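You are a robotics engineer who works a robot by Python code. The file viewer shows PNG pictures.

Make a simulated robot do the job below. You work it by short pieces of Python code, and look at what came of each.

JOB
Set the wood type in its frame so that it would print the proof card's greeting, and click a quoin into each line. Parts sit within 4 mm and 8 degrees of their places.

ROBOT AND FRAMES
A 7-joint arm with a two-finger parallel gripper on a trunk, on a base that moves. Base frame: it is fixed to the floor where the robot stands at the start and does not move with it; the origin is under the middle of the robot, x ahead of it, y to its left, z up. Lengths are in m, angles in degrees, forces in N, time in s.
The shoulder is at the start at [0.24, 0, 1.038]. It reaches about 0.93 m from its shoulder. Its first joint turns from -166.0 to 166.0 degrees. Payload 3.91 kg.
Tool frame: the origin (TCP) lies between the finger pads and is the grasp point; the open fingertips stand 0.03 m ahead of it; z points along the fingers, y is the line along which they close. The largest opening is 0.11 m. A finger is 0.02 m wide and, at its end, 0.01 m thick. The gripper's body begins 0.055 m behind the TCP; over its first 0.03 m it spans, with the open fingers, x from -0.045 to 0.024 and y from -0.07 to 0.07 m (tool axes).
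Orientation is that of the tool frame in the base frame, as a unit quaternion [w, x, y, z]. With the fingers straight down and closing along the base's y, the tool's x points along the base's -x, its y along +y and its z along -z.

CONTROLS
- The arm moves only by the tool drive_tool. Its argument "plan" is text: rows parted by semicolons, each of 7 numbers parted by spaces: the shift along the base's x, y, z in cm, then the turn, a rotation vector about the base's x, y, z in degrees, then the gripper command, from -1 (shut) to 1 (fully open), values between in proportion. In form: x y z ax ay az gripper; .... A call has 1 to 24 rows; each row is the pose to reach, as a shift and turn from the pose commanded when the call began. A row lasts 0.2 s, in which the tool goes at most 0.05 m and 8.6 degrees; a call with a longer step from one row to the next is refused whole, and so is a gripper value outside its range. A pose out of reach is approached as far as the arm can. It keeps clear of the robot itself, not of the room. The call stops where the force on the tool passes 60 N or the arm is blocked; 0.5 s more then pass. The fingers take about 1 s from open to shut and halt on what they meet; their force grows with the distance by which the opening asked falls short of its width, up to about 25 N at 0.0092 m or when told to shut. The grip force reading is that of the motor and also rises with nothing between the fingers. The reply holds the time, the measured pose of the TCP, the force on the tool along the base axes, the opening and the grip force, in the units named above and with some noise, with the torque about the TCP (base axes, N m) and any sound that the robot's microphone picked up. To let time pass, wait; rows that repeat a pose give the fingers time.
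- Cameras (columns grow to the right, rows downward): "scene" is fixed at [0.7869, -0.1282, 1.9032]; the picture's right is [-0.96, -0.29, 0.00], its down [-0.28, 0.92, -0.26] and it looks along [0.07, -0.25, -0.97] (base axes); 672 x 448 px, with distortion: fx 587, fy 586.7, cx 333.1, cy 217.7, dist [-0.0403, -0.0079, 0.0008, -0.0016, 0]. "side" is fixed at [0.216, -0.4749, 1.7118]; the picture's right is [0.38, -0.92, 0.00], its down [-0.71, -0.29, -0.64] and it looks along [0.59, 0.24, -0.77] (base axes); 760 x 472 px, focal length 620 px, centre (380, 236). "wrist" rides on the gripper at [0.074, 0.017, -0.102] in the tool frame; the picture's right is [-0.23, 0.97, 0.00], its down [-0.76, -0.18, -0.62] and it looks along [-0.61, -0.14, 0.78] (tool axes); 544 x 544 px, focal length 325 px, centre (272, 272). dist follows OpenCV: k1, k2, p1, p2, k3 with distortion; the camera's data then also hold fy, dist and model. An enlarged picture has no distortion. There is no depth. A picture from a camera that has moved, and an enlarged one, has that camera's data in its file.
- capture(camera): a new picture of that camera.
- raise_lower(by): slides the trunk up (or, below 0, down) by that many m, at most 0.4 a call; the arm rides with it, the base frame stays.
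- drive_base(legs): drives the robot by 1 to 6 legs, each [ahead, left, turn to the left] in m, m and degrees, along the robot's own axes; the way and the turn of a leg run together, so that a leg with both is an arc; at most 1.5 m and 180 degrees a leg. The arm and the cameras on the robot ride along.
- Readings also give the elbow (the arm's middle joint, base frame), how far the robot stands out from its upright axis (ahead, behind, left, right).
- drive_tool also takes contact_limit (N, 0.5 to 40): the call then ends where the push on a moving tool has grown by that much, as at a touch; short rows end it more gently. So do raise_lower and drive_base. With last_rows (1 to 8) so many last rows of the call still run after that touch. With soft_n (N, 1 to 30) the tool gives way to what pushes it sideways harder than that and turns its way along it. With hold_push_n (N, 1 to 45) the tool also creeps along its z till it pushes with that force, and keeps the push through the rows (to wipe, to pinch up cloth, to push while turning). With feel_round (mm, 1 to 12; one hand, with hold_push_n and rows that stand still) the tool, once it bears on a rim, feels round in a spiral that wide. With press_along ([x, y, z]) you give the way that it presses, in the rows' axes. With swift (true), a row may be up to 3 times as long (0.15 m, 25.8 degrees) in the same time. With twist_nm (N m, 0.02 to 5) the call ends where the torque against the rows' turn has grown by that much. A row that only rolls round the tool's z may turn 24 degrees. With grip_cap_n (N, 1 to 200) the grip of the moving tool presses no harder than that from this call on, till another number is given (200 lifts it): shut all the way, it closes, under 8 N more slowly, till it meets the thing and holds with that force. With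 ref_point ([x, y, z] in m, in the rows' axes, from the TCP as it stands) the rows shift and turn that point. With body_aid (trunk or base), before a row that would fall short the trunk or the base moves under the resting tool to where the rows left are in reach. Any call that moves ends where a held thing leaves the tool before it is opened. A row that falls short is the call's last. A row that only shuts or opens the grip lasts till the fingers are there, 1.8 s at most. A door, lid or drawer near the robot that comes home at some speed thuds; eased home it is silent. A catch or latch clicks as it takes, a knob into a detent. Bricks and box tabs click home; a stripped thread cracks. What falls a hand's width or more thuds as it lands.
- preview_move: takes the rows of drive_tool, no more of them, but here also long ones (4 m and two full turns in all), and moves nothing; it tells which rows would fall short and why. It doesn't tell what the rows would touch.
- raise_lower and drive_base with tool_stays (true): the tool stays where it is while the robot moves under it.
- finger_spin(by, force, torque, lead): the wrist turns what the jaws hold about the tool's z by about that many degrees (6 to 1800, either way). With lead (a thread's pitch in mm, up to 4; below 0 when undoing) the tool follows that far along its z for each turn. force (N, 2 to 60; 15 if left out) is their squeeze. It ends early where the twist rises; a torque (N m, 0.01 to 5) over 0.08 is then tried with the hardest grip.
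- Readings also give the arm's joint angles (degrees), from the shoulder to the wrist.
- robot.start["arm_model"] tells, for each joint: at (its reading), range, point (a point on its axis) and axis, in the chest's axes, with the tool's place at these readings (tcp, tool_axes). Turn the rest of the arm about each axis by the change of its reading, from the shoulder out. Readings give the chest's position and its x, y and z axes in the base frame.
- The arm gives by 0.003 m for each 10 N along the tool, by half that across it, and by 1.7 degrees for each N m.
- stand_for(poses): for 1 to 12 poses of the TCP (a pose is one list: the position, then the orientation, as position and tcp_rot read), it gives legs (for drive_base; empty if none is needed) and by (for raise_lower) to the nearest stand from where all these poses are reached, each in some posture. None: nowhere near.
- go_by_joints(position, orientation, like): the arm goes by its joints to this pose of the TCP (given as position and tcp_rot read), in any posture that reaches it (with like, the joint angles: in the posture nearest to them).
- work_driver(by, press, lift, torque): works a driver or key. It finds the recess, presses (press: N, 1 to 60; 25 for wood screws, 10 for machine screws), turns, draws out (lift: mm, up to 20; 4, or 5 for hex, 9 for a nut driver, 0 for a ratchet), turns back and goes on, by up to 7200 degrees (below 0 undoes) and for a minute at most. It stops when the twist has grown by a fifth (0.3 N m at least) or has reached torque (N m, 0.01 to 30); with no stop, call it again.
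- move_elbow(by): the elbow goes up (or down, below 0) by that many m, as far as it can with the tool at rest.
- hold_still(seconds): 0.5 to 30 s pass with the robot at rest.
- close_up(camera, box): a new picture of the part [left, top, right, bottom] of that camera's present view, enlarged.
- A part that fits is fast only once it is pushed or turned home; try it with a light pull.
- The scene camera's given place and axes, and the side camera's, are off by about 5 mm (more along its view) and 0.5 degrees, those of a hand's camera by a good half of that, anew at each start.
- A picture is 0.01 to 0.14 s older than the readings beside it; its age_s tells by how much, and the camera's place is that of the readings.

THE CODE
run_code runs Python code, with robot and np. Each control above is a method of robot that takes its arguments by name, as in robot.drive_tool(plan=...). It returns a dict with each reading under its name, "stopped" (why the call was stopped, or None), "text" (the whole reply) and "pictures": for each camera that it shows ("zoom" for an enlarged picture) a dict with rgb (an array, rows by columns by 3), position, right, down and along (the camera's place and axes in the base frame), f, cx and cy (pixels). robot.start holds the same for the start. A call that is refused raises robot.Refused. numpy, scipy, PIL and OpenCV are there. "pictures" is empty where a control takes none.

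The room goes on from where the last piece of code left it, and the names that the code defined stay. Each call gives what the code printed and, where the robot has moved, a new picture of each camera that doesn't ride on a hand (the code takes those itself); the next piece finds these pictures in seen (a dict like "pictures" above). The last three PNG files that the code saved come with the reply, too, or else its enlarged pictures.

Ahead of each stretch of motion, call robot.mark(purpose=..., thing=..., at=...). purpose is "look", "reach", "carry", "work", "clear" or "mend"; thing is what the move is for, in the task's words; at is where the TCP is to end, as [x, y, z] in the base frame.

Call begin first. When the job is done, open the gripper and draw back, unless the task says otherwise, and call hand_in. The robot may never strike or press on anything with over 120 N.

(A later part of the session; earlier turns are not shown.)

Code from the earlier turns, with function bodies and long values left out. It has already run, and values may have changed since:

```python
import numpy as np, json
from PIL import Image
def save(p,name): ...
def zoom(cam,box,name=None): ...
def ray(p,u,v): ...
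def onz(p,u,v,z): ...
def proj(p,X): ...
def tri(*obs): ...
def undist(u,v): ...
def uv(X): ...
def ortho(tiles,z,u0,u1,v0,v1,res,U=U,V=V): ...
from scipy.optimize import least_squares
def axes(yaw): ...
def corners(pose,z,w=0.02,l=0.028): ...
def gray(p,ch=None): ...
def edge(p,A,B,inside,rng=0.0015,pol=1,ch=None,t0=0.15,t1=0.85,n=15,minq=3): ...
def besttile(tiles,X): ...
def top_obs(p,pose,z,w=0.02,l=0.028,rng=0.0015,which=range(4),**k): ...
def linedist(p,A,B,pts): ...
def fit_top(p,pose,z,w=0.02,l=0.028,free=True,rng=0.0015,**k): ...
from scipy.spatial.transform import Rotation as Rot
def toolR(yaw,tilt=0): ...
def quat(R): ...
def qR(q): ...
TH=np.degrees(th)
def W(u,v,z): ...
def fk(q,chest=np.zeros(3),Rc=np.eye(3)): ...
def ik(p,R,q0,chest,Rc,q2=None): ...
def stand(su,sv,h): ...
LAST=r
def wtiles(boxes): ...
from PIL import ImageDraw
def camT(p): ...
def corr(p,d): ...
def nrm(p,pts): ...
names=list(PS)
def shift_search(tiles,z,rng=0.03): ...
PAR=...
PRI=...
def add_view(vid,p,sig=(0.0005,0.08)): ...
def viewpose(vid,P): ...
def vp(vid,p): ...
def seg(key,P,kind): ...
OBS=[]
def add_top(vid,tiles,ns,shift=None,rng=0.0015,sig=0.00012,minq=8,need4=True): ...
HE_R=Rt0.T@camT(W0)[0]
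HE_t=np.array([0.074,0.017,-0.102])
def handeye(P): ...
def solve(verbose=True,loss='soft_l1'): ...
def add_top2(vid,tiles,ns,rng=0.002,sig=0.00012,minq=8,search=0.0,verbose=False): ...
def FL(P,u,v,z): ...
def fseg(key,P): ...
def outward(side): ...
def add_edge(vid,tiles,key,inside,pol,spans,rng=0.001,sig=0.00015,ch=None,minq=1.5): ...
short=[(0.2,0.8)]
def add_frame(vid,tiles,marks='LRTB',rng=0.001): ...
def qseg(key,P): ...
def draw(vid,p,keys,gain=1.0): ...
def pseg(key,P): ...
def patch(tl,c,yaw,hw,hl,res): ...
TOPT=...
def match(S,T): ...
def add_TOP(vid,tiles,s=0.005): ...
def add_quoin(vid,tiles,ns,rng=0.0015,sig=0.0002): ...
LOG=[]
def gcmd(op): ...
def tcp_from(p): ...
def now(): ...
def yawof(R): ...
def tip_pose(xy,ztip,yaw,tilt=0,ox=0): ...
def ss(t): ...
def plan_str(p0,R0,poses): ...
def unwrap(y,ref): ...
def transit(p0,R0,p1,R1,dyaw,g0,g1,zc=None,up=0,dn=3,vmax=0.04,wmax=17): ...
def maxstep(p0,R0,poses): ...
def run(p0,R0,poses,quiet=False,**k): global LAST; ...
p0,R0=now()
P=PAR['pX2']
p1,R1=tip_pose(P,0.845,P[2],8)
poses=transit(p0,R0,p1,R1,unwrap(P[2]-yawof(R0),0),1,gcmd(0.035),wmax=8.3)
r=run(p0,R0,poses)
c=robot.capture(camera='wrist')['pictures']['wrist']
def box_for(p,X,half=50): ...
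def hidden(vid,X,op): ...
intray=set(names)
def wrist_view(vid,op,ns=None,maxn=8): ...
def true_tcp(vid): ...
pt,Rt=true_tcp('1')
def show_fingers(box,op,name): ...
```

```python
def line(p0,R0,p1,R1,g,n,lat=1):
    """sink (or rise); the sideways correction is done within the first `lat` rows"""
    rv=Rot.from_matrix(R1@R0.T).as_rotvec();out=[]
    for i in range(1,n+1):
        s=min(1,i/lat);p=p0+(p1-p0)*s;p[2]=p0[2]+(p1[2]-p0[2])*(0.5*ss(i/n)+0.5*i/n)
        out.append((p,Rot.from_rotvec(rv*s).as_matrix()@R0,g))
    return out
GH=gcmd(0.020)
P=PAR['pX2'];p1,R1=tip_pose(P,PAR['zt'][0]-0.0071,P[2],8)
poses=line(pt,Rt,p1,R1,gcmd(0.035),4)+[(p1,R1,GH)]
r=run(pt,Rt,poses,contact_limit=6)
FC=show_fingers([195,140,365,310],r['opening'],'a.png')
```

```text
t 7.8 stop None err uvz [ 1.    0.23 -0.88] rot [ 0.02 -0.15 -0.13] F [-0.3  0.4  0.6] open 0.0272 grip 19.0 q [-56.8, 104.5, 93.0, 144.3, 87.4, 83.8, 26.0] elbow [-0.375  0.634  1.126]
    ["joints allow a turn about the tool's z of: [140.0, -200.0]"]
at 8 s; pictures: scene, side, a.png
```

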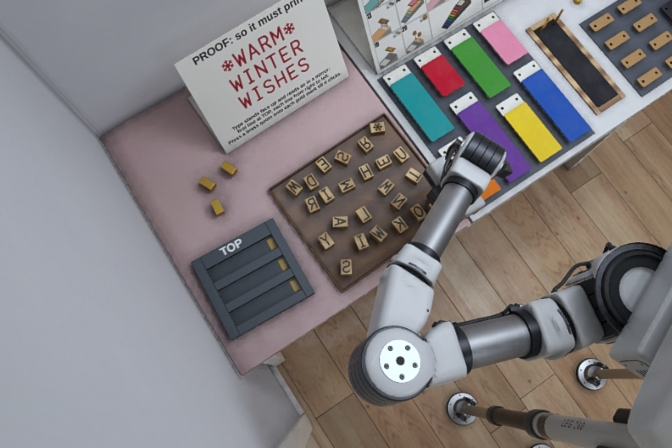

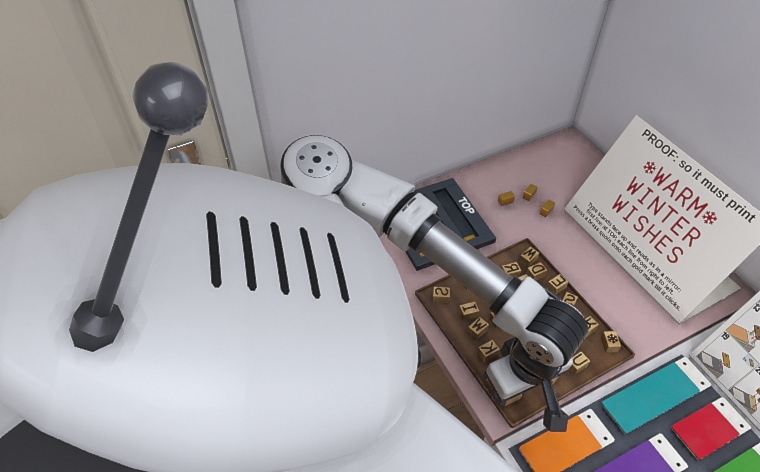

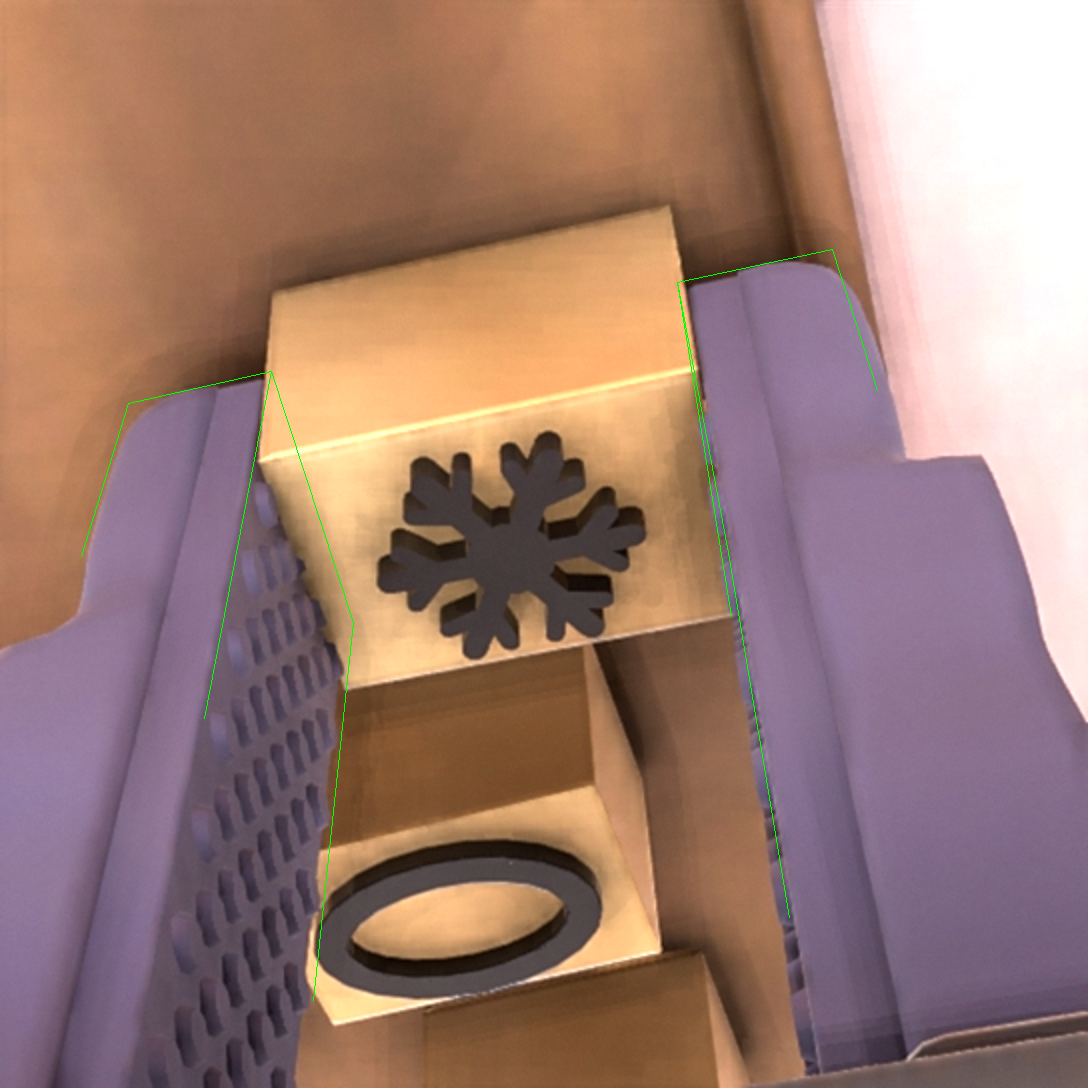

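```python
intray.discard('X2')
print(wrist_view('2',0.0272))
rr,sd=solve()
pt,Rt=true_tcp('2');print(pt,'err',uv(pt-p1)*1000,np.degrees(Rot.from_matrix(Rt@R1.T).as_rotvec()))
def toolcam(p):
    Rh,th_=handeye(PAR);q=dict(p);q.update(position=th_,right=Rh[:,0],down=Rh[:,1],along=Rh[:,2]);return q
# held piece: frame at the middle of its top face, axes (right, up, normal), in the tool frame
def held_edges(w,l,h):
    return {'tr':([w/2,-l/2,0],[w/2,l/2,0]),'tl':([-w/2,-l/2,0],[-w/2,l/2,0]),'br':([w/2,-l/2,-h],[w/2,l/2,-h]),
            'v1':([w/2,l/2,-h],[w/2,l/2,-h*0.45]),'v2':([w/2,-l/2,-h],[w/2,-l/2,-h*0.45])}
def inhand(H,w=0.02,l=0.028,h=0.02,name=None,pols=None,ch=None,ign=()):
    Rp,tp=H;p=toolcam(zoom('wrist',[215,150,335,270]));E=held_edges(w,l,h)
    ins={'tr':[-1,0,0],'tl':[1,0,0],'br':[0,0,1],'v1':[0,-1,0],'v2':[0,1,0]}
    def pose(x): return Rp@Rot.from_rotvec(x[3:]).as_matrix(),tp+Rp@x[:3]
    x=np.zeros(6)
    for rng in (0.0016,0.0006):
        R,t=pose(x);ob=[]
        for k,(a,b) in E.items():
            if k in ign: continue
            c=[edge(p,t+R@a,t+R@b,R@ins[k],rng,pol,ch=ch,t0=0.1,t1=0.9,minq=2) for pol in ((1,-1) if k=='tr' else (1,))]
            c=[e for e in c if e]
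            if c: ob.append((k,)+max(c,key=lambda e:e[1]))
        def res(x):
            R,t=pose(x);return np.concatenate([linedist(p,t+R@E[k][0],t+R@E[k][1],pts)/(0.00025 if k=='tr' else 0.00008) for k,pts,q in ob]+[x/np.r_[.001,.0005,.0007,np.radians([.3,.7,.3])]])
        s=least_squares(res,x,x_scale=.001,loss='soft_l1',f_scale=2);x=s.x
    R,t=pose(x)
    print('in hand: shift',(x[:3]*1000).round(2),'rot',np.degrees(x[3:]).round(2),[(k,round(q)) for k,_,q in ob],'res',np.abs(s.fun[:-6]).max().round(1),'tool xyz',(t*1000).round(2))
    if name:
        im=Image.fromarray(np.clip(p['rgb']*1.4,0,255).astype(np.uint8));d=ImageDraw.Draw(im)
        for a,b in E.values():
            a,b=np.array(a),np.array(b);d.line([tuple(q) for q in proj(p,np.array([t+R@(a*.7+b*.3),t+R@(a*.3+b*.7)]))],fill=(0,255,0))
        im.save(name)
    return R,t
def pieceR(yaw): r_,u_=axes(yaw);return np.stack([r_,u_,[0,0,1]],1)
P=PAR['pX2'];H0=(Rt.T@pieceR(P[2]),Rt.T@(np.r_[P[:2],PAR['zt'][0]]-pt));print(H0[1]*1000)
H=inhand(H0,name='a.png')
```

```text
(['T', 'E2'], ['T', 'E2'])
S n 151 med mm 0.03 max 0.48 
D n 168 med mm 0.038 max 0.78 
0 n 60 med mm 0.028 max 0.09 [ 1.06 -0.15 -0.42 -0.02  0.07 -0.02]
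1 n 20 med mm 0.022 max 0.13 [-0.92 -1.05 -0.96  0.1  -0.08  0.05]
2 n 8 med mm 0.014 max 0.21 [ 0.3   0.3   0.52  0.02  0.   -0.  ]
scene [-1.8843 -4.1991  6.085 ] [ 0.0016  0.3037 -0.1881] sd [1.93 1.96 1.49] [0.1  0.09 0.15]
side [1.0339 1.1571 1.7367] [-0.0947 -0.6793 -0.2329] sd [1.59 1.19 1.44] [0.05 0.11 0.12]
wrist [-0.1769  3.5165  8.9675] [ 0.1283 -0.1811 -0.0569] sd [0.38 0.41 0.58] [0.08 0.13 0.11]
zt [0.8239] [0.0007] ht [0.0194] bias [-0.0949  0.0809  0.0766] fw [0.0097 0.0299] finger res [-0.4 -0.2 -0.6  0.2  0.2 -0.1  0.5  0.8]
[ 0.6809 -0.4927  0.8454] err [ 0.3968  0.0332 -1.0366] [ 0.0079 -0.1326 -0.1273]
[-1.1757 -0.0671 21.9669]
in hand: shift [-0.3   0.05  0.08] rot [-0.04  0.24 -0.21] [('tr', 31), ('tl', 65), ('br', 32), ('v1', 63), ('v2', 70)] res 0.8 tool xyz [-1.48 -0.12 21.93]
at 8 s; pictures: a.png
```

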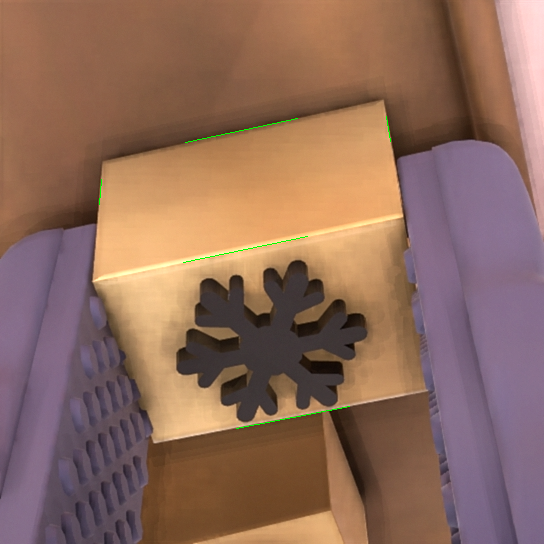

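```python
def slot_pose(H,line_,u,zbot,h=0.02,dv=0):
    Rp=pieceR(PAR['fpose'][2]);X=FL(PAR,u,PAR['fd'][1]*(1-line_)+dv,zbot+h);R=Rp@H[0].T
    return X-R@H[1],R
ZF=PAR['fd'][7];print(PAR['fd'])
p1,R1=slot_pose(H,0,0.0125,ZF+0.006)
poses=transit(pt,Rt,p1,R1,unwrap(yawof(R1)-yawof(Rt),0),GH,GH,zc=pt[2]+0.05,up=2,dn=4,vmax=0.048)
print(len(poses),maxstep(pt,Rt,poses));print(np.array([uv(a) for a,_,_ in poses]))
pv=robot.preview_move(plan=plan_str(pt,Rt,poses))['text'];print(pv)
if 'every row' in pv:
    robot.mark(purpose='carry',thing='wood type: snowflake',at=[float(x) for x in slot_pose(H,0,0.0102,PAR['fd'][8])[0]])
    r=run(pt,Rt,poses)
    save(robot.capture(camera='wrist')['pictures']['wrist'],'w.png');zoom('wrist',[170,90,370,290],'w1')
```

```text
[ 0.1378  0.046   0.0149 -0.0179  0.1563  0.0876 -0.078   0.8137  0.8037  0.1246  0.1365  0.011 ]
17 (np.float64(0.046428962731932), np.float64(0.15982260986820176))
[[-0.1157  0.8325  0.8532]
 [-0.1157  0.8325  0.8704]
 [-0.1219  0.8339  0.8876]
 [-0.1393  0.8378  0.8954]
 [-0.1659  0.8439  0.8954]
 [-0.2001  0.8516  0.8954]
 [-0.2398  0.8606  0.8954]
 [-0.2832  0.8704  0.8954]
 [-0.3285  0.8807  0.8954]
 [-0.3737  0.891   0.8954]
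 [-0.4172  0.9008  0.8954]
 [-0.4569  0.9098  0.8954]
 [-0.491   0.9175  0.8919]
 [-0.5176  0.9236  0.8834]
 [-0.535   0.9275  0.8733]
 [-0.5412  0.9289  0.8648]
 [-0.5412  0.9289  0.8612]]
every row is in reach
t 11.6 stop None err uvz [-0.33 -0.33  0.03] rot [ 0.27 -0.15 -0.03] F [ 0.1 -0.6  0. ] open 0.0272 grip 18.6 q [-64.6, 96.8, 94.8, 76.8, 90.2, 85.1, 102.4] elbow [-0.392  0.586  1.077]
    ["joints allow a turn about the tool's z of: [70.0, -270.0]"]
at 12 s; pictures: scene, side, w.png, w1.png
```

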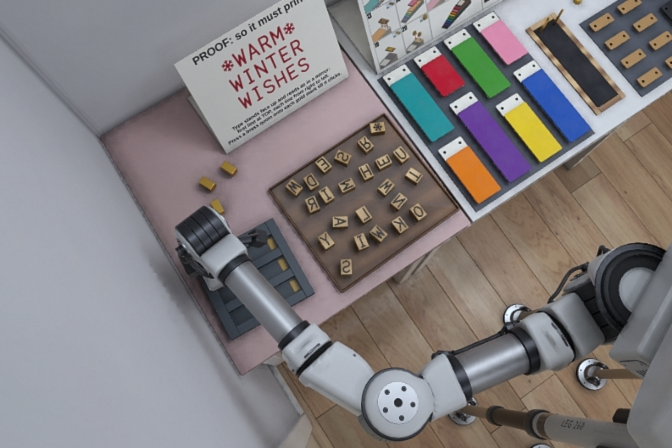

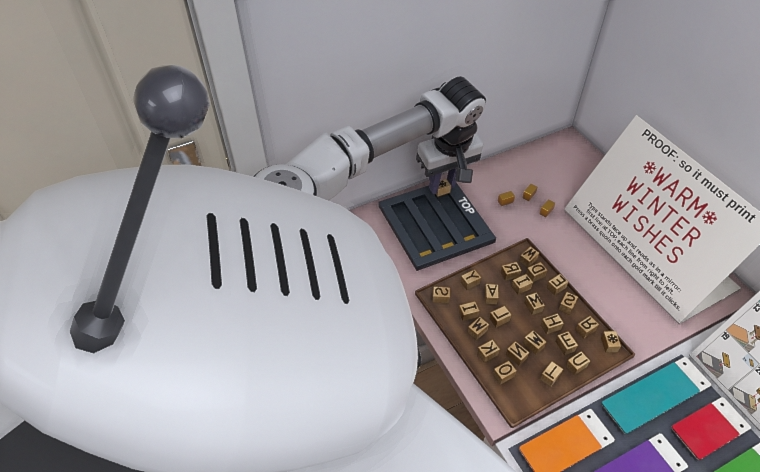

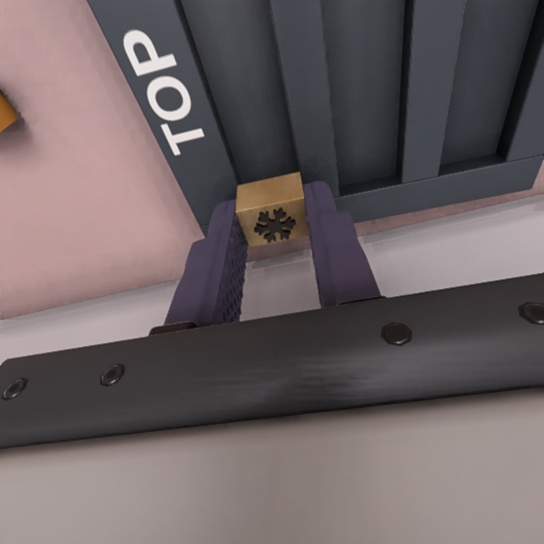

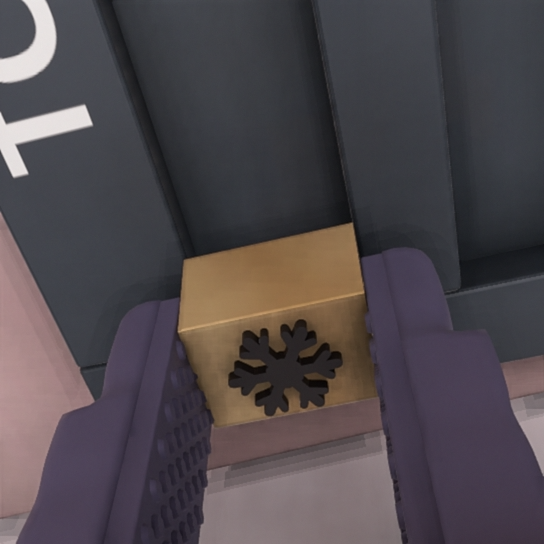

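```python
GRID=[[l,t,l+180,t+180] for l in (0,122,243,364) for t in (0,120)]
PLACED={}   # name -> (w,l)
def blocked(cam,X,boxes):
    S=cam+np.linspace(0.3,0.995,250)[:,None]*(X-cam)
    for R,t,w,l,h in boxes:
        L=(S-t)@R
        if ((np.abs(L[:,0])<w/2+0.0012)&(np.abs(L[:,1])<l/2+0.0012)&(L[:,2]<0.002)&(L[:,2]>-h-0.001)).any(): return True
    return False
def frame_edges(vid,tiles,op,boxes,rng=0.001):
    cam=viewpose(vid,PAR)[1];k=0
    def spans(key,sp):
        A,B=fseg(key,PAR)
        return [(a,b) for a,b in sp if not any(hidden(vid,A+(B-A)*t,op+0.002) or blocked(cam,A+(B-A)*t,boxes) for t in np.linspace(a-0.02,b+0.02,5))]
    lg=[(a,a+0.14) for a in np.arange(0.03,0.85,0.16)];og=[(a,a+0.11) for a in np.arange(0.13,0.8,0.125)]
    for s in 'TBLR':
        key=('f','out',s);A,B=fseg(key,PAR)
        if (cam-A)@outward(s)<0: k+=add_edge(vid,tiles,key,-outward(s),-1,spans(key,og),rng,sig=0.0003,minq=5)
        for l in range(3):
            key=('f','slot',s,l);A,B=fseg(key,PAR);dd=cam-A;wv=-(dd@outward(s))/dd[2]
            if wv>0.08: k+=add_edge(vid,tiles,key,outward(s),1,spans(key,lg if s in 'TB' else short),rng,sig=0.0004,minq=2.5)
            key=('f','mark',s,l)
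            if wv>-0.15: k+=add_edge(vid,tiles,key,-outward(s),1,spans(key,short),rng,sig=0.00015,ch=(1,0.3,-1),minq=8)
    return k
def heldbox(vid,H,w=0.02):
    p,R=true_tcp(vid);return (R@H[0],p+R@H[1],w,0.028,0.02)
T3=wtiles(GRID);add_view('3',T3[0],(0.0008,0.12))
print(add_TOP('3',T3));rr,sd=solve(False)
n0=len(OBS);print(frame_edges('3',T3,0.0272,[heldbox('3',H)]))
rr,sd=solve()
for o,r_ in list(zip(OBS,rr))[n0:]: print(o[1],r_.round(2))
H=inhand(H)
def held_in_frame(vid,H,h=0.02):
    p,R=true_tcp(vid);Rf=pieceR(PAR['fpose'][2]);X=Rf.T@(p+R@(H[1]+H[0]@[0,0,-h])-FL(PAR,0,0,0))
    return X,np.degrees(Rot.from_matrix(Rf.T@R@H[0]).as_rotvec())
print(held_in_frame('3',H),PAR['fd'])
Oc=patch([vp('3',t) for t in T3],FL(PAR,0.04,0.01,PAR['fd'][7]),PAR['fpose'][2],0.07,0.09,0.00016)
im=Image.fromarray(np.clip(Oc*2.0,0,255).astype(np.uint8));d=ImageDraw.Draw(im)
f2p=lambda u,v:((u-0.04+0.07)/0.00016,(0.01+0.09-v)/0.00016)
for l in range(3):
    for s in (1,-1):
        v=PAR['fd'][1]*(1-l)+s*PAR['fd'][2]
        for u0 in (0.03,0.06): d.line([f2p(u0,v),f2p(u0+0.006,v)],fill=(0,255,0))
    v=PAR['fd'][1]*(1-l);d.line([f2p(0,v-0.003),f2p(0,v+0.003)],fill=(0,255,0))
im.save('a.png')
```

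```text
(0.9893590807914734, array([-0.1663, -0.2851], dtype=float32))
13
S n 151 med mm 0.03 max 0.51 
D n 168 med mm 0.041 max 0.79 
0 n 60 med mm 0.028 max 0.1 [ 1.17 -0.26 -0.29 -0.02  0.06 -0.02]
1 n 20 med mm 0.022 max 0.13 [-0.95 -1.19 -0.76  0.1  -0.08  0.04]
2 n 8 med mm 0.015 max 0.21 [ 0.29  0.19  0.64  0.03  0.01 -0.  ]
3 n 15 med mm 0.03 max 0.16 [-0.01  0.35 -0.55 -0.    0.    0.01]
scene [-2.1551 -4.1412  5.8664] [-0.0008  0.3102 -0.2   ] sd [1.82 1.91 1.32] [0.1  0.09 0.1 ]
side [1.1206 1.1337 1.5426] [-0.0974 -0.6901 -0.2398] sd [1.37 1.15 1.35] [0.05 0.08 0.08]
wrist [-0.2073  3.5615  8.9025] [ 0.1353 -0.169  -0.0595] sd [0.34 0.41 0.57] [0.08 0.11 0.09]
zt [0.8236] [0.0007] ht [0.0194] bias [-0.0857  0.0897  0.0867] fw [0.0097 0.0299] finger res [-0.5 -0.2 -0.6  0.2  0.2 -0.1  0.6  0.8]
('f', 'out', 'T') [-0.03 -0.01]
('f', 'out', 'T') [-0.02 -0.  ]
('f', 'out', 'T') [-0.01  0.01]
('f', 'out', 'T') [0.01 0.04]
('f', 'slot', 'T', 0) [0.04 0.07]
('f', 'slot', 'T', 0) [0.07 0.05]
('f', 'slot', 'B', 1) [-0.09 -0.08]
('f', 'slot', 'B', 1) [-0.07 -0.11]
('f', 'slot', 'B', 2) [0.02 0.01]
('f', 'out', 'L') [-0.07 -0.03]
('f', 'out', 'L') [-0.03  0.01]
('f', 'slot', 'L', 1) [0.08 0.06]
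('f', 'slot', 'L', 2) [0.16 0.08]
in hand: shift [ 0.11 -0.    0.13] rot [-0.01 -0.01 -0.09] [('tr', 30), ('tl', 19), ('br', 58), ('v1', 70), ('v2', 86)] res 0.6 tool xyz [-1.39 -0.12 21.79]
(array([0.0124, 0.0456, 0.8205]), array([-0.0981,  0.2942, -0.1304])) [ 0.1378  0.046   0.0149 -0.0182  0.1563  0.0877 -0.078   0.8134  0.8034  0.1247  0.1366  0.011 ]
at 12 s; pictures: a.png
```

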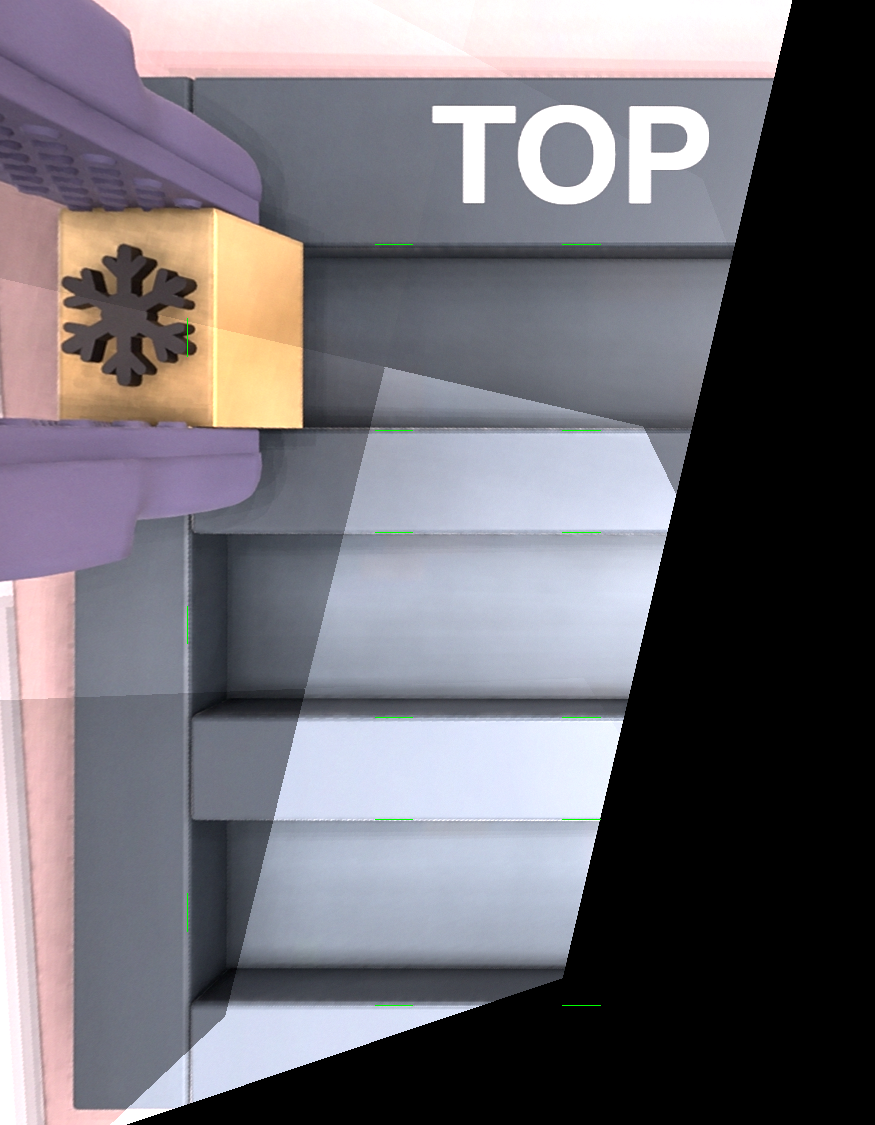

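```python
pt,Rt=true_tcp('3')
p1,R1=slot_pose(H,0,0.0118,PAR['fd'][8]+0.0008)
poses=line(pt,Rt,p1,R1,GH,5)
r=run(pt,Rt,poses,contact_limit=3)
def solve_view(vid):
    ob=[o for o in OBS if o[0]==vid];S=[seg(o[1],PAR,'wrist') for o in ob];A=np.array([s[0] for s in S]);B=np.array([s[1] for s in S]);RAY=np.array([o[2] for o in ob]);SG=np.array([o[3] for o in ob])
    def res(x):
        P=dict(PAR);P['v'+vid]=x;R,t=viewpose(vid,P);n=np.cross(A-t,B-t);n/=np.linalg.norm(n,axis=1)[:,None];dep=((A+B)/2-t)@R[:,2]
        return np.r_[(np.einsum('jk,ilk,ij->il',R,RAY,n)*(dep/SG)[:,None]).ravel(),x/PRI['v'+vid][1]]
    s=least_squares(res,PAR['v'+vid],x_scale=.001,loss='soft_l1',f_scale=2);PAR['v'+vid]=s.x
    return len(ob),float(np.abs(s.fun[:-6].reshape(-1,2)*SG[:,None]).max()*1000)
NV=[3]
def newvid(): NV[0]+=1;return str(NV[0])
def placed_boxes(): return [(pieceR(PAR['p'+n][2]),np.r_[PAR['p'+n][:2],PAR['fd'][8]+0.02],w,0.028,0.02) for n,w in PLACED.items()]
def locate_frame(op,H=None,w=0.02):
    vid=newvid();T=wtiles(GRID);add_view(vid,T[0],(0.0008,0.12));a=add_TOP(vid,T)
    if isinstance(a,tuple): solve_view(vid)
    for rng in (0.0018,0.0008):
        OBS[:]=[o for o in OBS if not(o[0]==vid and o[1][0]=='f')]
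        frame_edges(vid,T,op,placed_boxes()+([heldbox(vid,H,w)] if H else []),rng);k=solve_view(vid)
    print('view',vid,'TOP',np.round(a[0] if isinstance(a,tuple) else a,2),k,(PAR['v'+vid][:3]*1000).round(2),np.degrees(PAR['v'+vid][3:]).round(2))
    return vid,T
vid,T=locate_frame(0.0272,H);H=inhand(H,name='a.png',ign=('br',));print(held_in_frame(vid,H))
zoom('wrist',[190,110,370,290],'w1');zoom('side',[405,165,485,215],'w2')
```

```text
t 13.4 stop stopped in row 5: the force on the tool changed by as much as was asked; the commanded pose now lies on the row's line, as far along as the tool got err uvz [-0.27  0.04  0.93] rot [-0.32  0.08 -0.22] F [0.2 0.3 0.1] open 0.0272 grip 18.6 q [-64.5, 95.5, 95.4, 76.3, 90.6, 84.1, 102.6] elbow [-0.393  0.589  1.071]
    ["joints allow a turn about the tool's z of: [70.0, -270.0]", "stopped in row 5: the force on the tool changed by as much as was asked; the commanded pose now lies on the row's line, as far along as the tool got"]
view 4 TOP 0.96 (13, 0.10763531986386328) [-0.28 -0.13 -0.6 ] [ 0.04  0.   -0.06]
in hand: shift [ 0.21 -0.02  0.1 ] rot [ 0.01  0.46 -0.01] [('tr', 23), ('tl', 80), ('v1', 38), ('v2', 75)] res 0.6 tool xyz [-1.2  -0.09 21.66]
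(array([0.0125, 0.0463, 0.8055]), array([ 0.1997,  0.1166, -0.1926]))
at 13 s; pictures: scene, side, a.png, w1.png, w2.png
```

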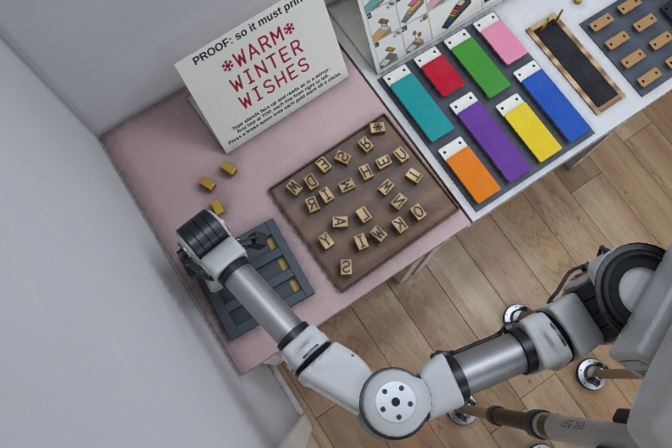

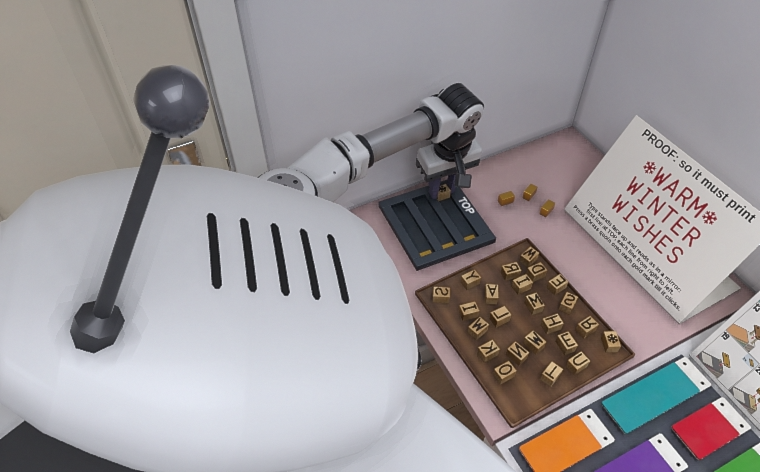

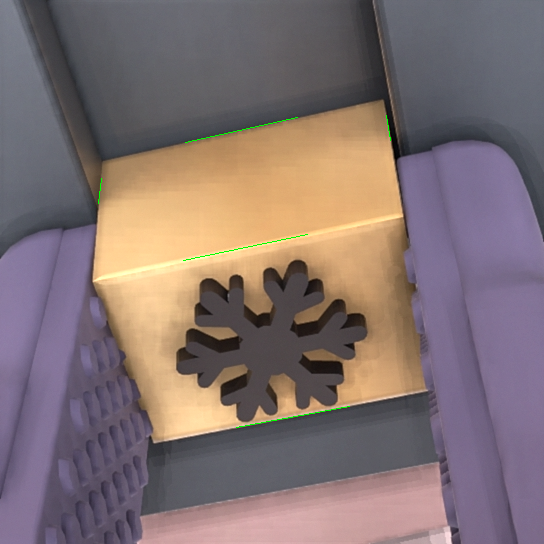

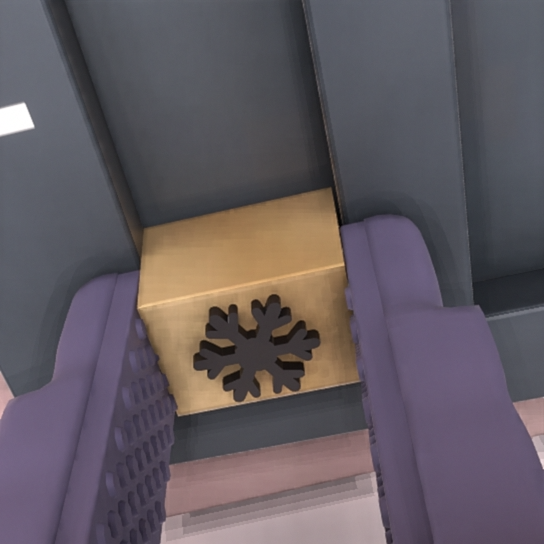

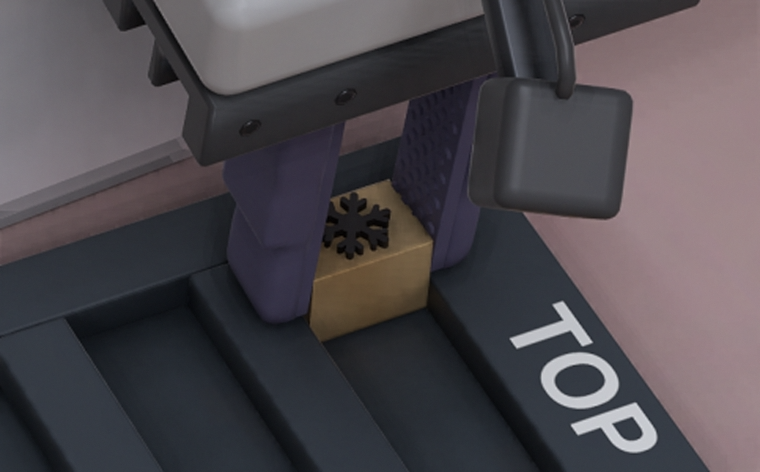

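```python
pt,Rt=true_tcp(vid)
rF,uF=axes(PAR['fpose'][2])
poses=[(pt-rF*0.0012-uF*0.0002,Rt,GH),(pt-rF*0.0024-uF*0.0002,Rt,GH)]
r=run(pt,Rt,poses,contact_limit=3)
vid,T=locate_frame(0.0272,H);H=inhand(H);print(held_in_frame(vid,H))
zd=zoom('side',[405,165,485,215],'w2')
p_,R_=true_tcp(vid);X=p_+R_@H[1]
PAR['ptmp']=np.r_[X[:2],PAR['fpose'][2]];z_=PAR['zt'].copy();PAR['zt'][0]=X[2]
draw('D',zd,[(t,'tmp',i) for t in('top','bot') for i in range(4)]+[('f',t,s,l) for t in ('slot','floor') for s in 'LT' for l in (0,1)],1.6).save('a.png');PAR['zt']=z_;del PAR['ptmp']
```

```text
t 14.2 stop None err uvz [-0.53  0.58 -0.82] rot [-0.24  0.06  0.09] F [0.7 1.5 0.2] open 0.0272 grip 18.6 q [-64.6, 95.5, 95.4, 76.0, 90.5, 84.1, 103.0] elbow [-0.396  0.588  1.07 ]
    ["joints allow a turn about the tool's z of: [60.0, -270.0]"]
view 5 TOP 0.97 (12, 0.22856506903235801) [ 0.8  -0.33 -1.51] [0.03 0.03 0.09]
in hand: shift [0.07 0.01 0.05] rot [ 0.02  0.41 -0.01] [('tr', 23), ('tl', 79), ('br', 37), ('v1', 56), ('v2', 39)] res 0.6 tool xyz [-1.14 -0.11 21.61]
(array([0.0107, 0.0456, 0.8055]), array([ 0.2473,  0.304 , -0.1549]))
at 14 s; pictures: scene, side, w2.png, a.png
```

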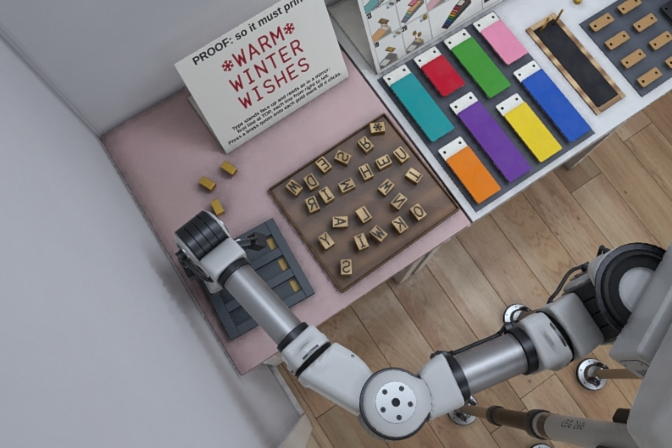

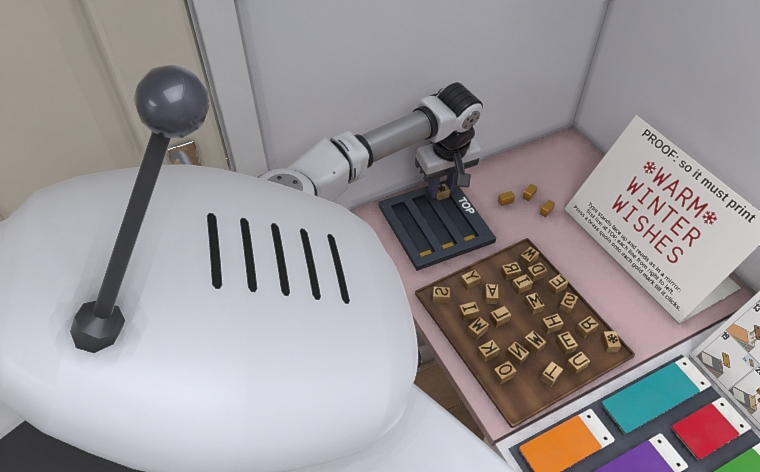

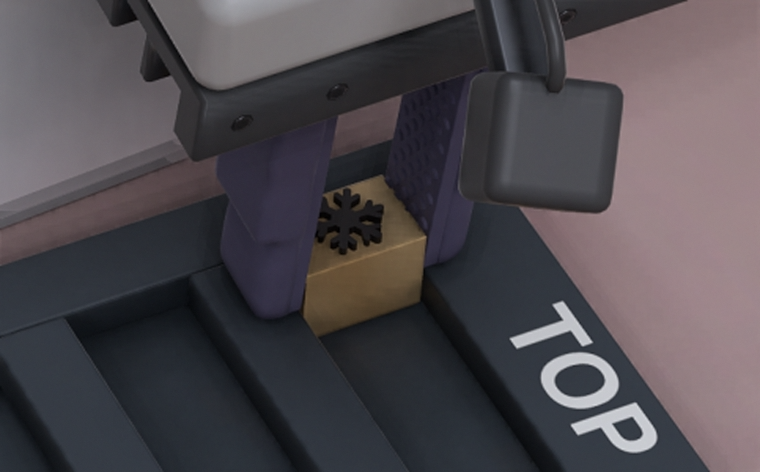

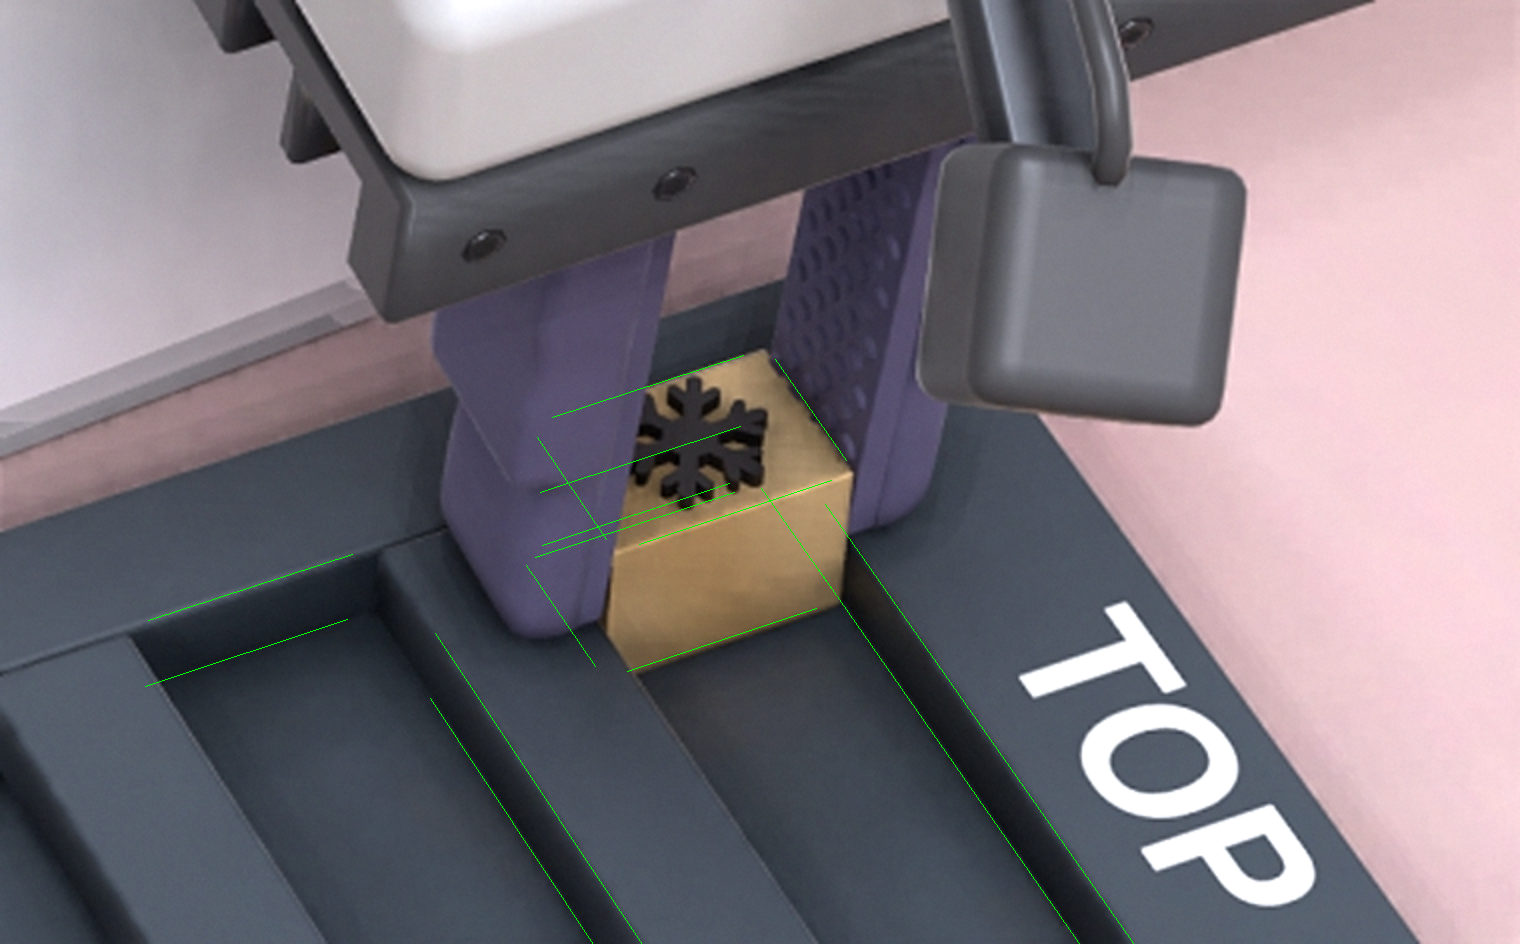

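```python
def locate_tray(op,quiet=False):
    vid=newvid();got,cand=wrist_view(vid,op);k=solve_view(vid)
    print('view',vid,got,k,(PAR['v'+vid][:3]*1000).round(2),np.degrees(PAR['v'+vid][3:]).round(2));return vid
def record(n,vid,H,w=0.02):
    p_,R_=true_tcp(vid);X=p_+R_@H[1];PAR['ps'+n]=np.r_[X[:2],PAR['fpose'][2]];PRI['ps'+n]=(PAR['ps'+n].copy(),np.array([.002,.002,2]));PLACED['s'+n]=w
def relyaw(y): return (y-TH+110)%360-110
def release_and_reach(vid,n,yaw=None,tilt=0,ox=0,op=0.035,oprel=0.034,thing=None,ztop=None,depth=0.008,preview_only=False):
    global GR
    pt,Rt=true_tcp(vid);P=PAR['p'+n];yaw=P[2] if yaw is None else yaw;ztop=PAR['zt'][0] if ztop is None else ztop
    GR=dict(n=n,dyaw=yaw-P[2],tilt=tilt,ox=ox,op=op,depth=depth)
    p1,R1=tip_pose(P,ztop+0.012,yaw,tilt,ox);dy=relyaw(yaw)-relyaw(yawof(Rt))
    poses=transit(pt,Rt,p1,R1,dy,gcmd(oprel),gcmd(op),zc=0.888,up=2,dn=3,vmax=0.048,wmax=17 if abs(dy)>95 else 8.2)
    pv=robot.preview_move(plan=plan_str(pt,Rt,poses))['text']
    if 'every row is in reach' not in pv or preview_only: print(pv);return None
    robot.mark(purpose='clear',thing='wood type',at=[float(x) for x in pt])
    run(pt,Rt,[(pt,Rt,gcmd(oprel))],quiet=True)
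    robot.mark(purpose='reach',thing=thing or 'wood type: '+n[0].replace('X','snowflake'),at=[float(x) for x in p1-[0,0,0.012+depth]])
    return run(pt,Rt,poses)
record('X2',vid,H)
r=release_and_reach(vid,'M')
vid=locate_tray(0.035)
def grasp_err(vid):
    pt,Rt=true_tcp(vid);P=PAR['p'+GR['n']];yaw=P[2]+GR['dyaw'];tip=pt+0.03*Rt[:,2];r_,u_=axes(yaw);d=tip-np.r_[P[:2],PAR['zt'][0]]
    print('tip from piece (right,up,z) mm',np.round([d@r_*1000,d@u_*1000,d[2]*1000],2),'yaw',round(unwrap(yawof(Rt)-yaw,0),2))
grasp_err(vid)
zoom('wrist',[150,90,390,330],'w1');zoom('side',[405,165,485,215],'w2')
```

```text
['mean force: [0.46, -0.52, 0.03]', "joints allow a turn about the tool's z of: [60.0, -270.0]"]
t 19.2 stop None err uvz [-0.41  0.07 -1.01] rot [0.37 0.28 0.15] F [-0.3  0.4 -0.1] open 0.035 grip 0.1 q [-58.3, 102.9, 93.9, 112.1, 79.2, 81.9, -24.9] elbow [-0.383  0.623  1.118]
    ["joints allow a turn about the tool's z of: [190.0, -150.0]"]
view 6 ['E1', 'H', 'M', 'D', 'E2', 'R1', 'W2'] (28, 0.20712696649811282) [-1.18  0.63 -1.23] [ 0.09  0.08 -0.  ]
tip from piece (right,up,z) mm [ 0.51  1.29 12.23] yaw 0.2
at 19 s; pictures: scene, side, w1.png, w2.png
```

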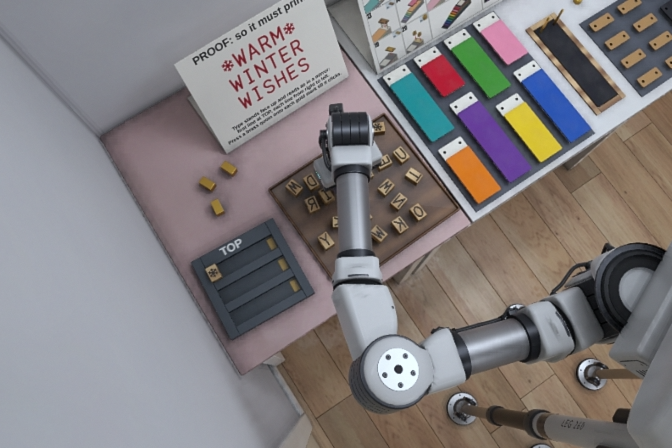

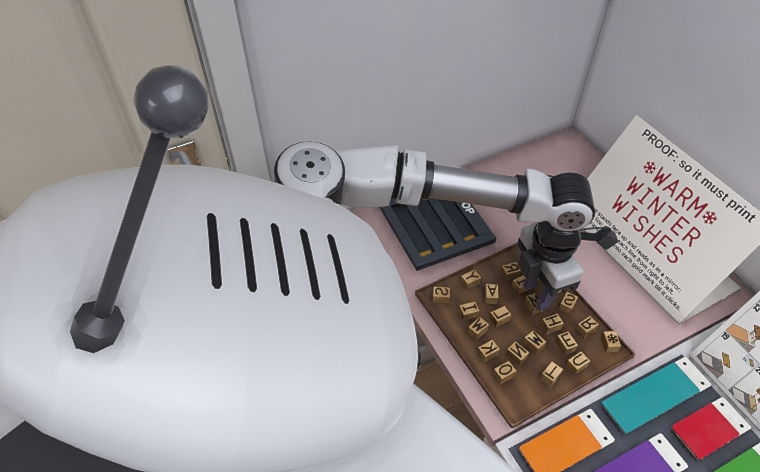

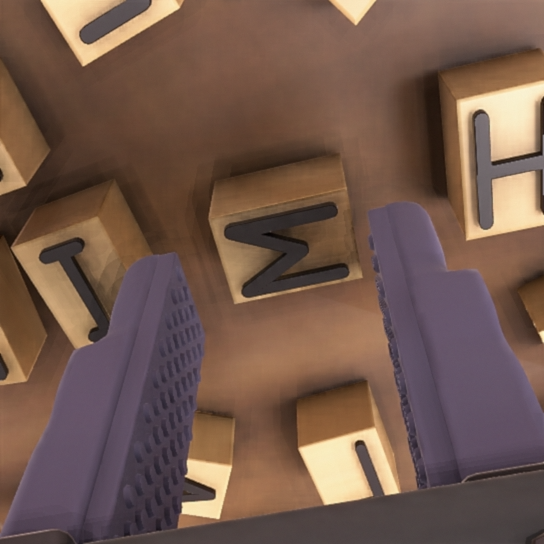

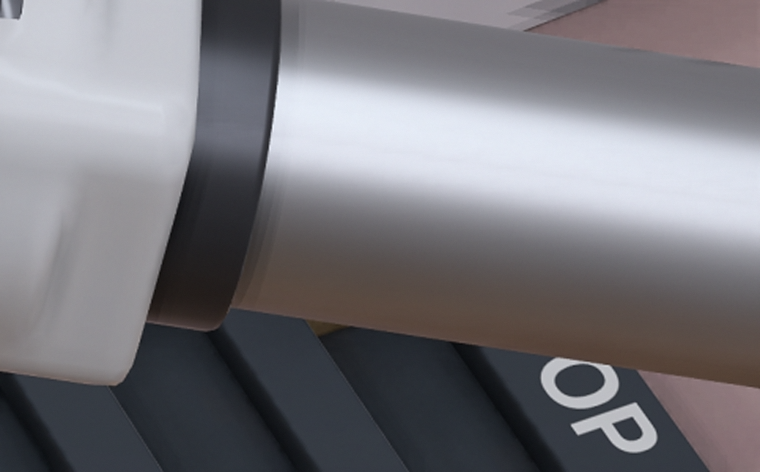

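```python
def in_frame(xy): return (pieceR(PAR['fpose'][2]).T@(np.r_[xy[:2],0]-FL(PAR,0,0,0)))[:2]
ZS=[0.8243]
def check_frame(name='fr.png',vid='S'):
    cam,boxes=('scene',[[190,220,302,294.67],[195,265,307,339.67]]) if vid=='S' else ('side',[[375,170,501.7,248.7],[375,200,501.7,278.7]])
    T=[vp(vid,zoom(cam,b)) for b in boxes];yaw=PAR['fpose'][2]
    d,mx=match(patch(T,FL(PAR,*PAR['top'],PAR['fd'][7]+0.0002),yaw,0.029,0.013,0.0002)[...,1],TOPT)
    print('TOP shift mm',None if d is None else (d*0.2).round(2),round(mx,2));s=''
    for n,w in PLACED.items():
        if w<0.019: continue
        p,_=besttile(T,np.r_[PAR['p'+n][:2],ZS[0]]);x,k,e=fit_top(p,PAR['p'+n],ZS[0],free=False,rng=0.0011,minq=8)
        f=in_frame(x)*1000;s+='%s u%.1f v%.1f a%.1f (%d,%.1f) | '%(n[1:],f[0],f[1]-np.round(f[1]/46)*46,x[2]-yaw,k,e)
    print(s)
    if name: Image.fromarray(np.clip(patch(T,FL(PAR,0.069,0.005,ZS[0]),yaw,0.09,0.085,0.00022)*1.3,0,255).astype(np.uint8)).save(name)
    return T
def grasp(vid,w=0.02,ztop=None,thing=None):
    pt,Rt=true_tcp(vid);n=GR['n'];P=PAR['p'+n];yaw=P[2]+GR['dyaw'];ztop=PAR['zt'][0] if ztop is None else ztop
    p1,R1=tip_pose(P,ztop-GR['depth'],yaw,GR['tilt'],GR['ox']);p1=p1+axes(yaw)[1]*GR.get('oy',0)
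    r=run(pt,Rt,line(pt,Rt,p1,R1,gcmd(GR['op']),3)+[(p1,R1,GH)],contact_limit=5)
    if r['stopped']: return None,None
    intray.discard(n);v=locate_tray(0.0272);pt,Rt=true_tcp(v);print('  grasp err',(uv(pt-p1)*1000).round(2))
    t=Rt.T@(np.r_[P[:2],ztop]-pt);t[1]=-0.0001
    H=inhand((Rt.T@pieceR(yawof(Rt)),t),w=w,name='h.png');return v,H
check_frame()
GR['depth']=0.0075
vid,H=grasp(vid)
```

```text
TOP shift mm [-0.01 -0.05] 1.0
X2 u10.4 v-0.3 a-0.2 (4,0.0) | 
t 20.9 stop None err uvz [ 0.5  -1.34 -0.18] rot [-0.21  0.13  0.07] F [0.2 0.3 1. ] open 0.027 grip 17.8 q [-58.4, 100.7, 95.6, 112.8, 82.0, 80.6, -25.5] elbow [-0.386  0.623  1.105]
    ["joints allow a turn about the tool's z of: [190.0, -150.0]"]
view 7 ['E1', 'H', 'D', 'R1'] (16, 0.06245247737180879) [-1.41 -0.69 -0.81] [ 0.09  0.05 -0.05]
  grasp err [-0.44  0.17 -0.07]
in hand: shift [0.1  0.04 0.21] rot [ 0.01  0.09 -0.08] [('tr', 45), ('tl', 38), ('br', 41), ('v1', 54), ('v2', 50)] res 0.4 tool xyz [-0.11 -0.14 22.22]
at 21 s; pictures: scene, side, fr.png, h.png
```

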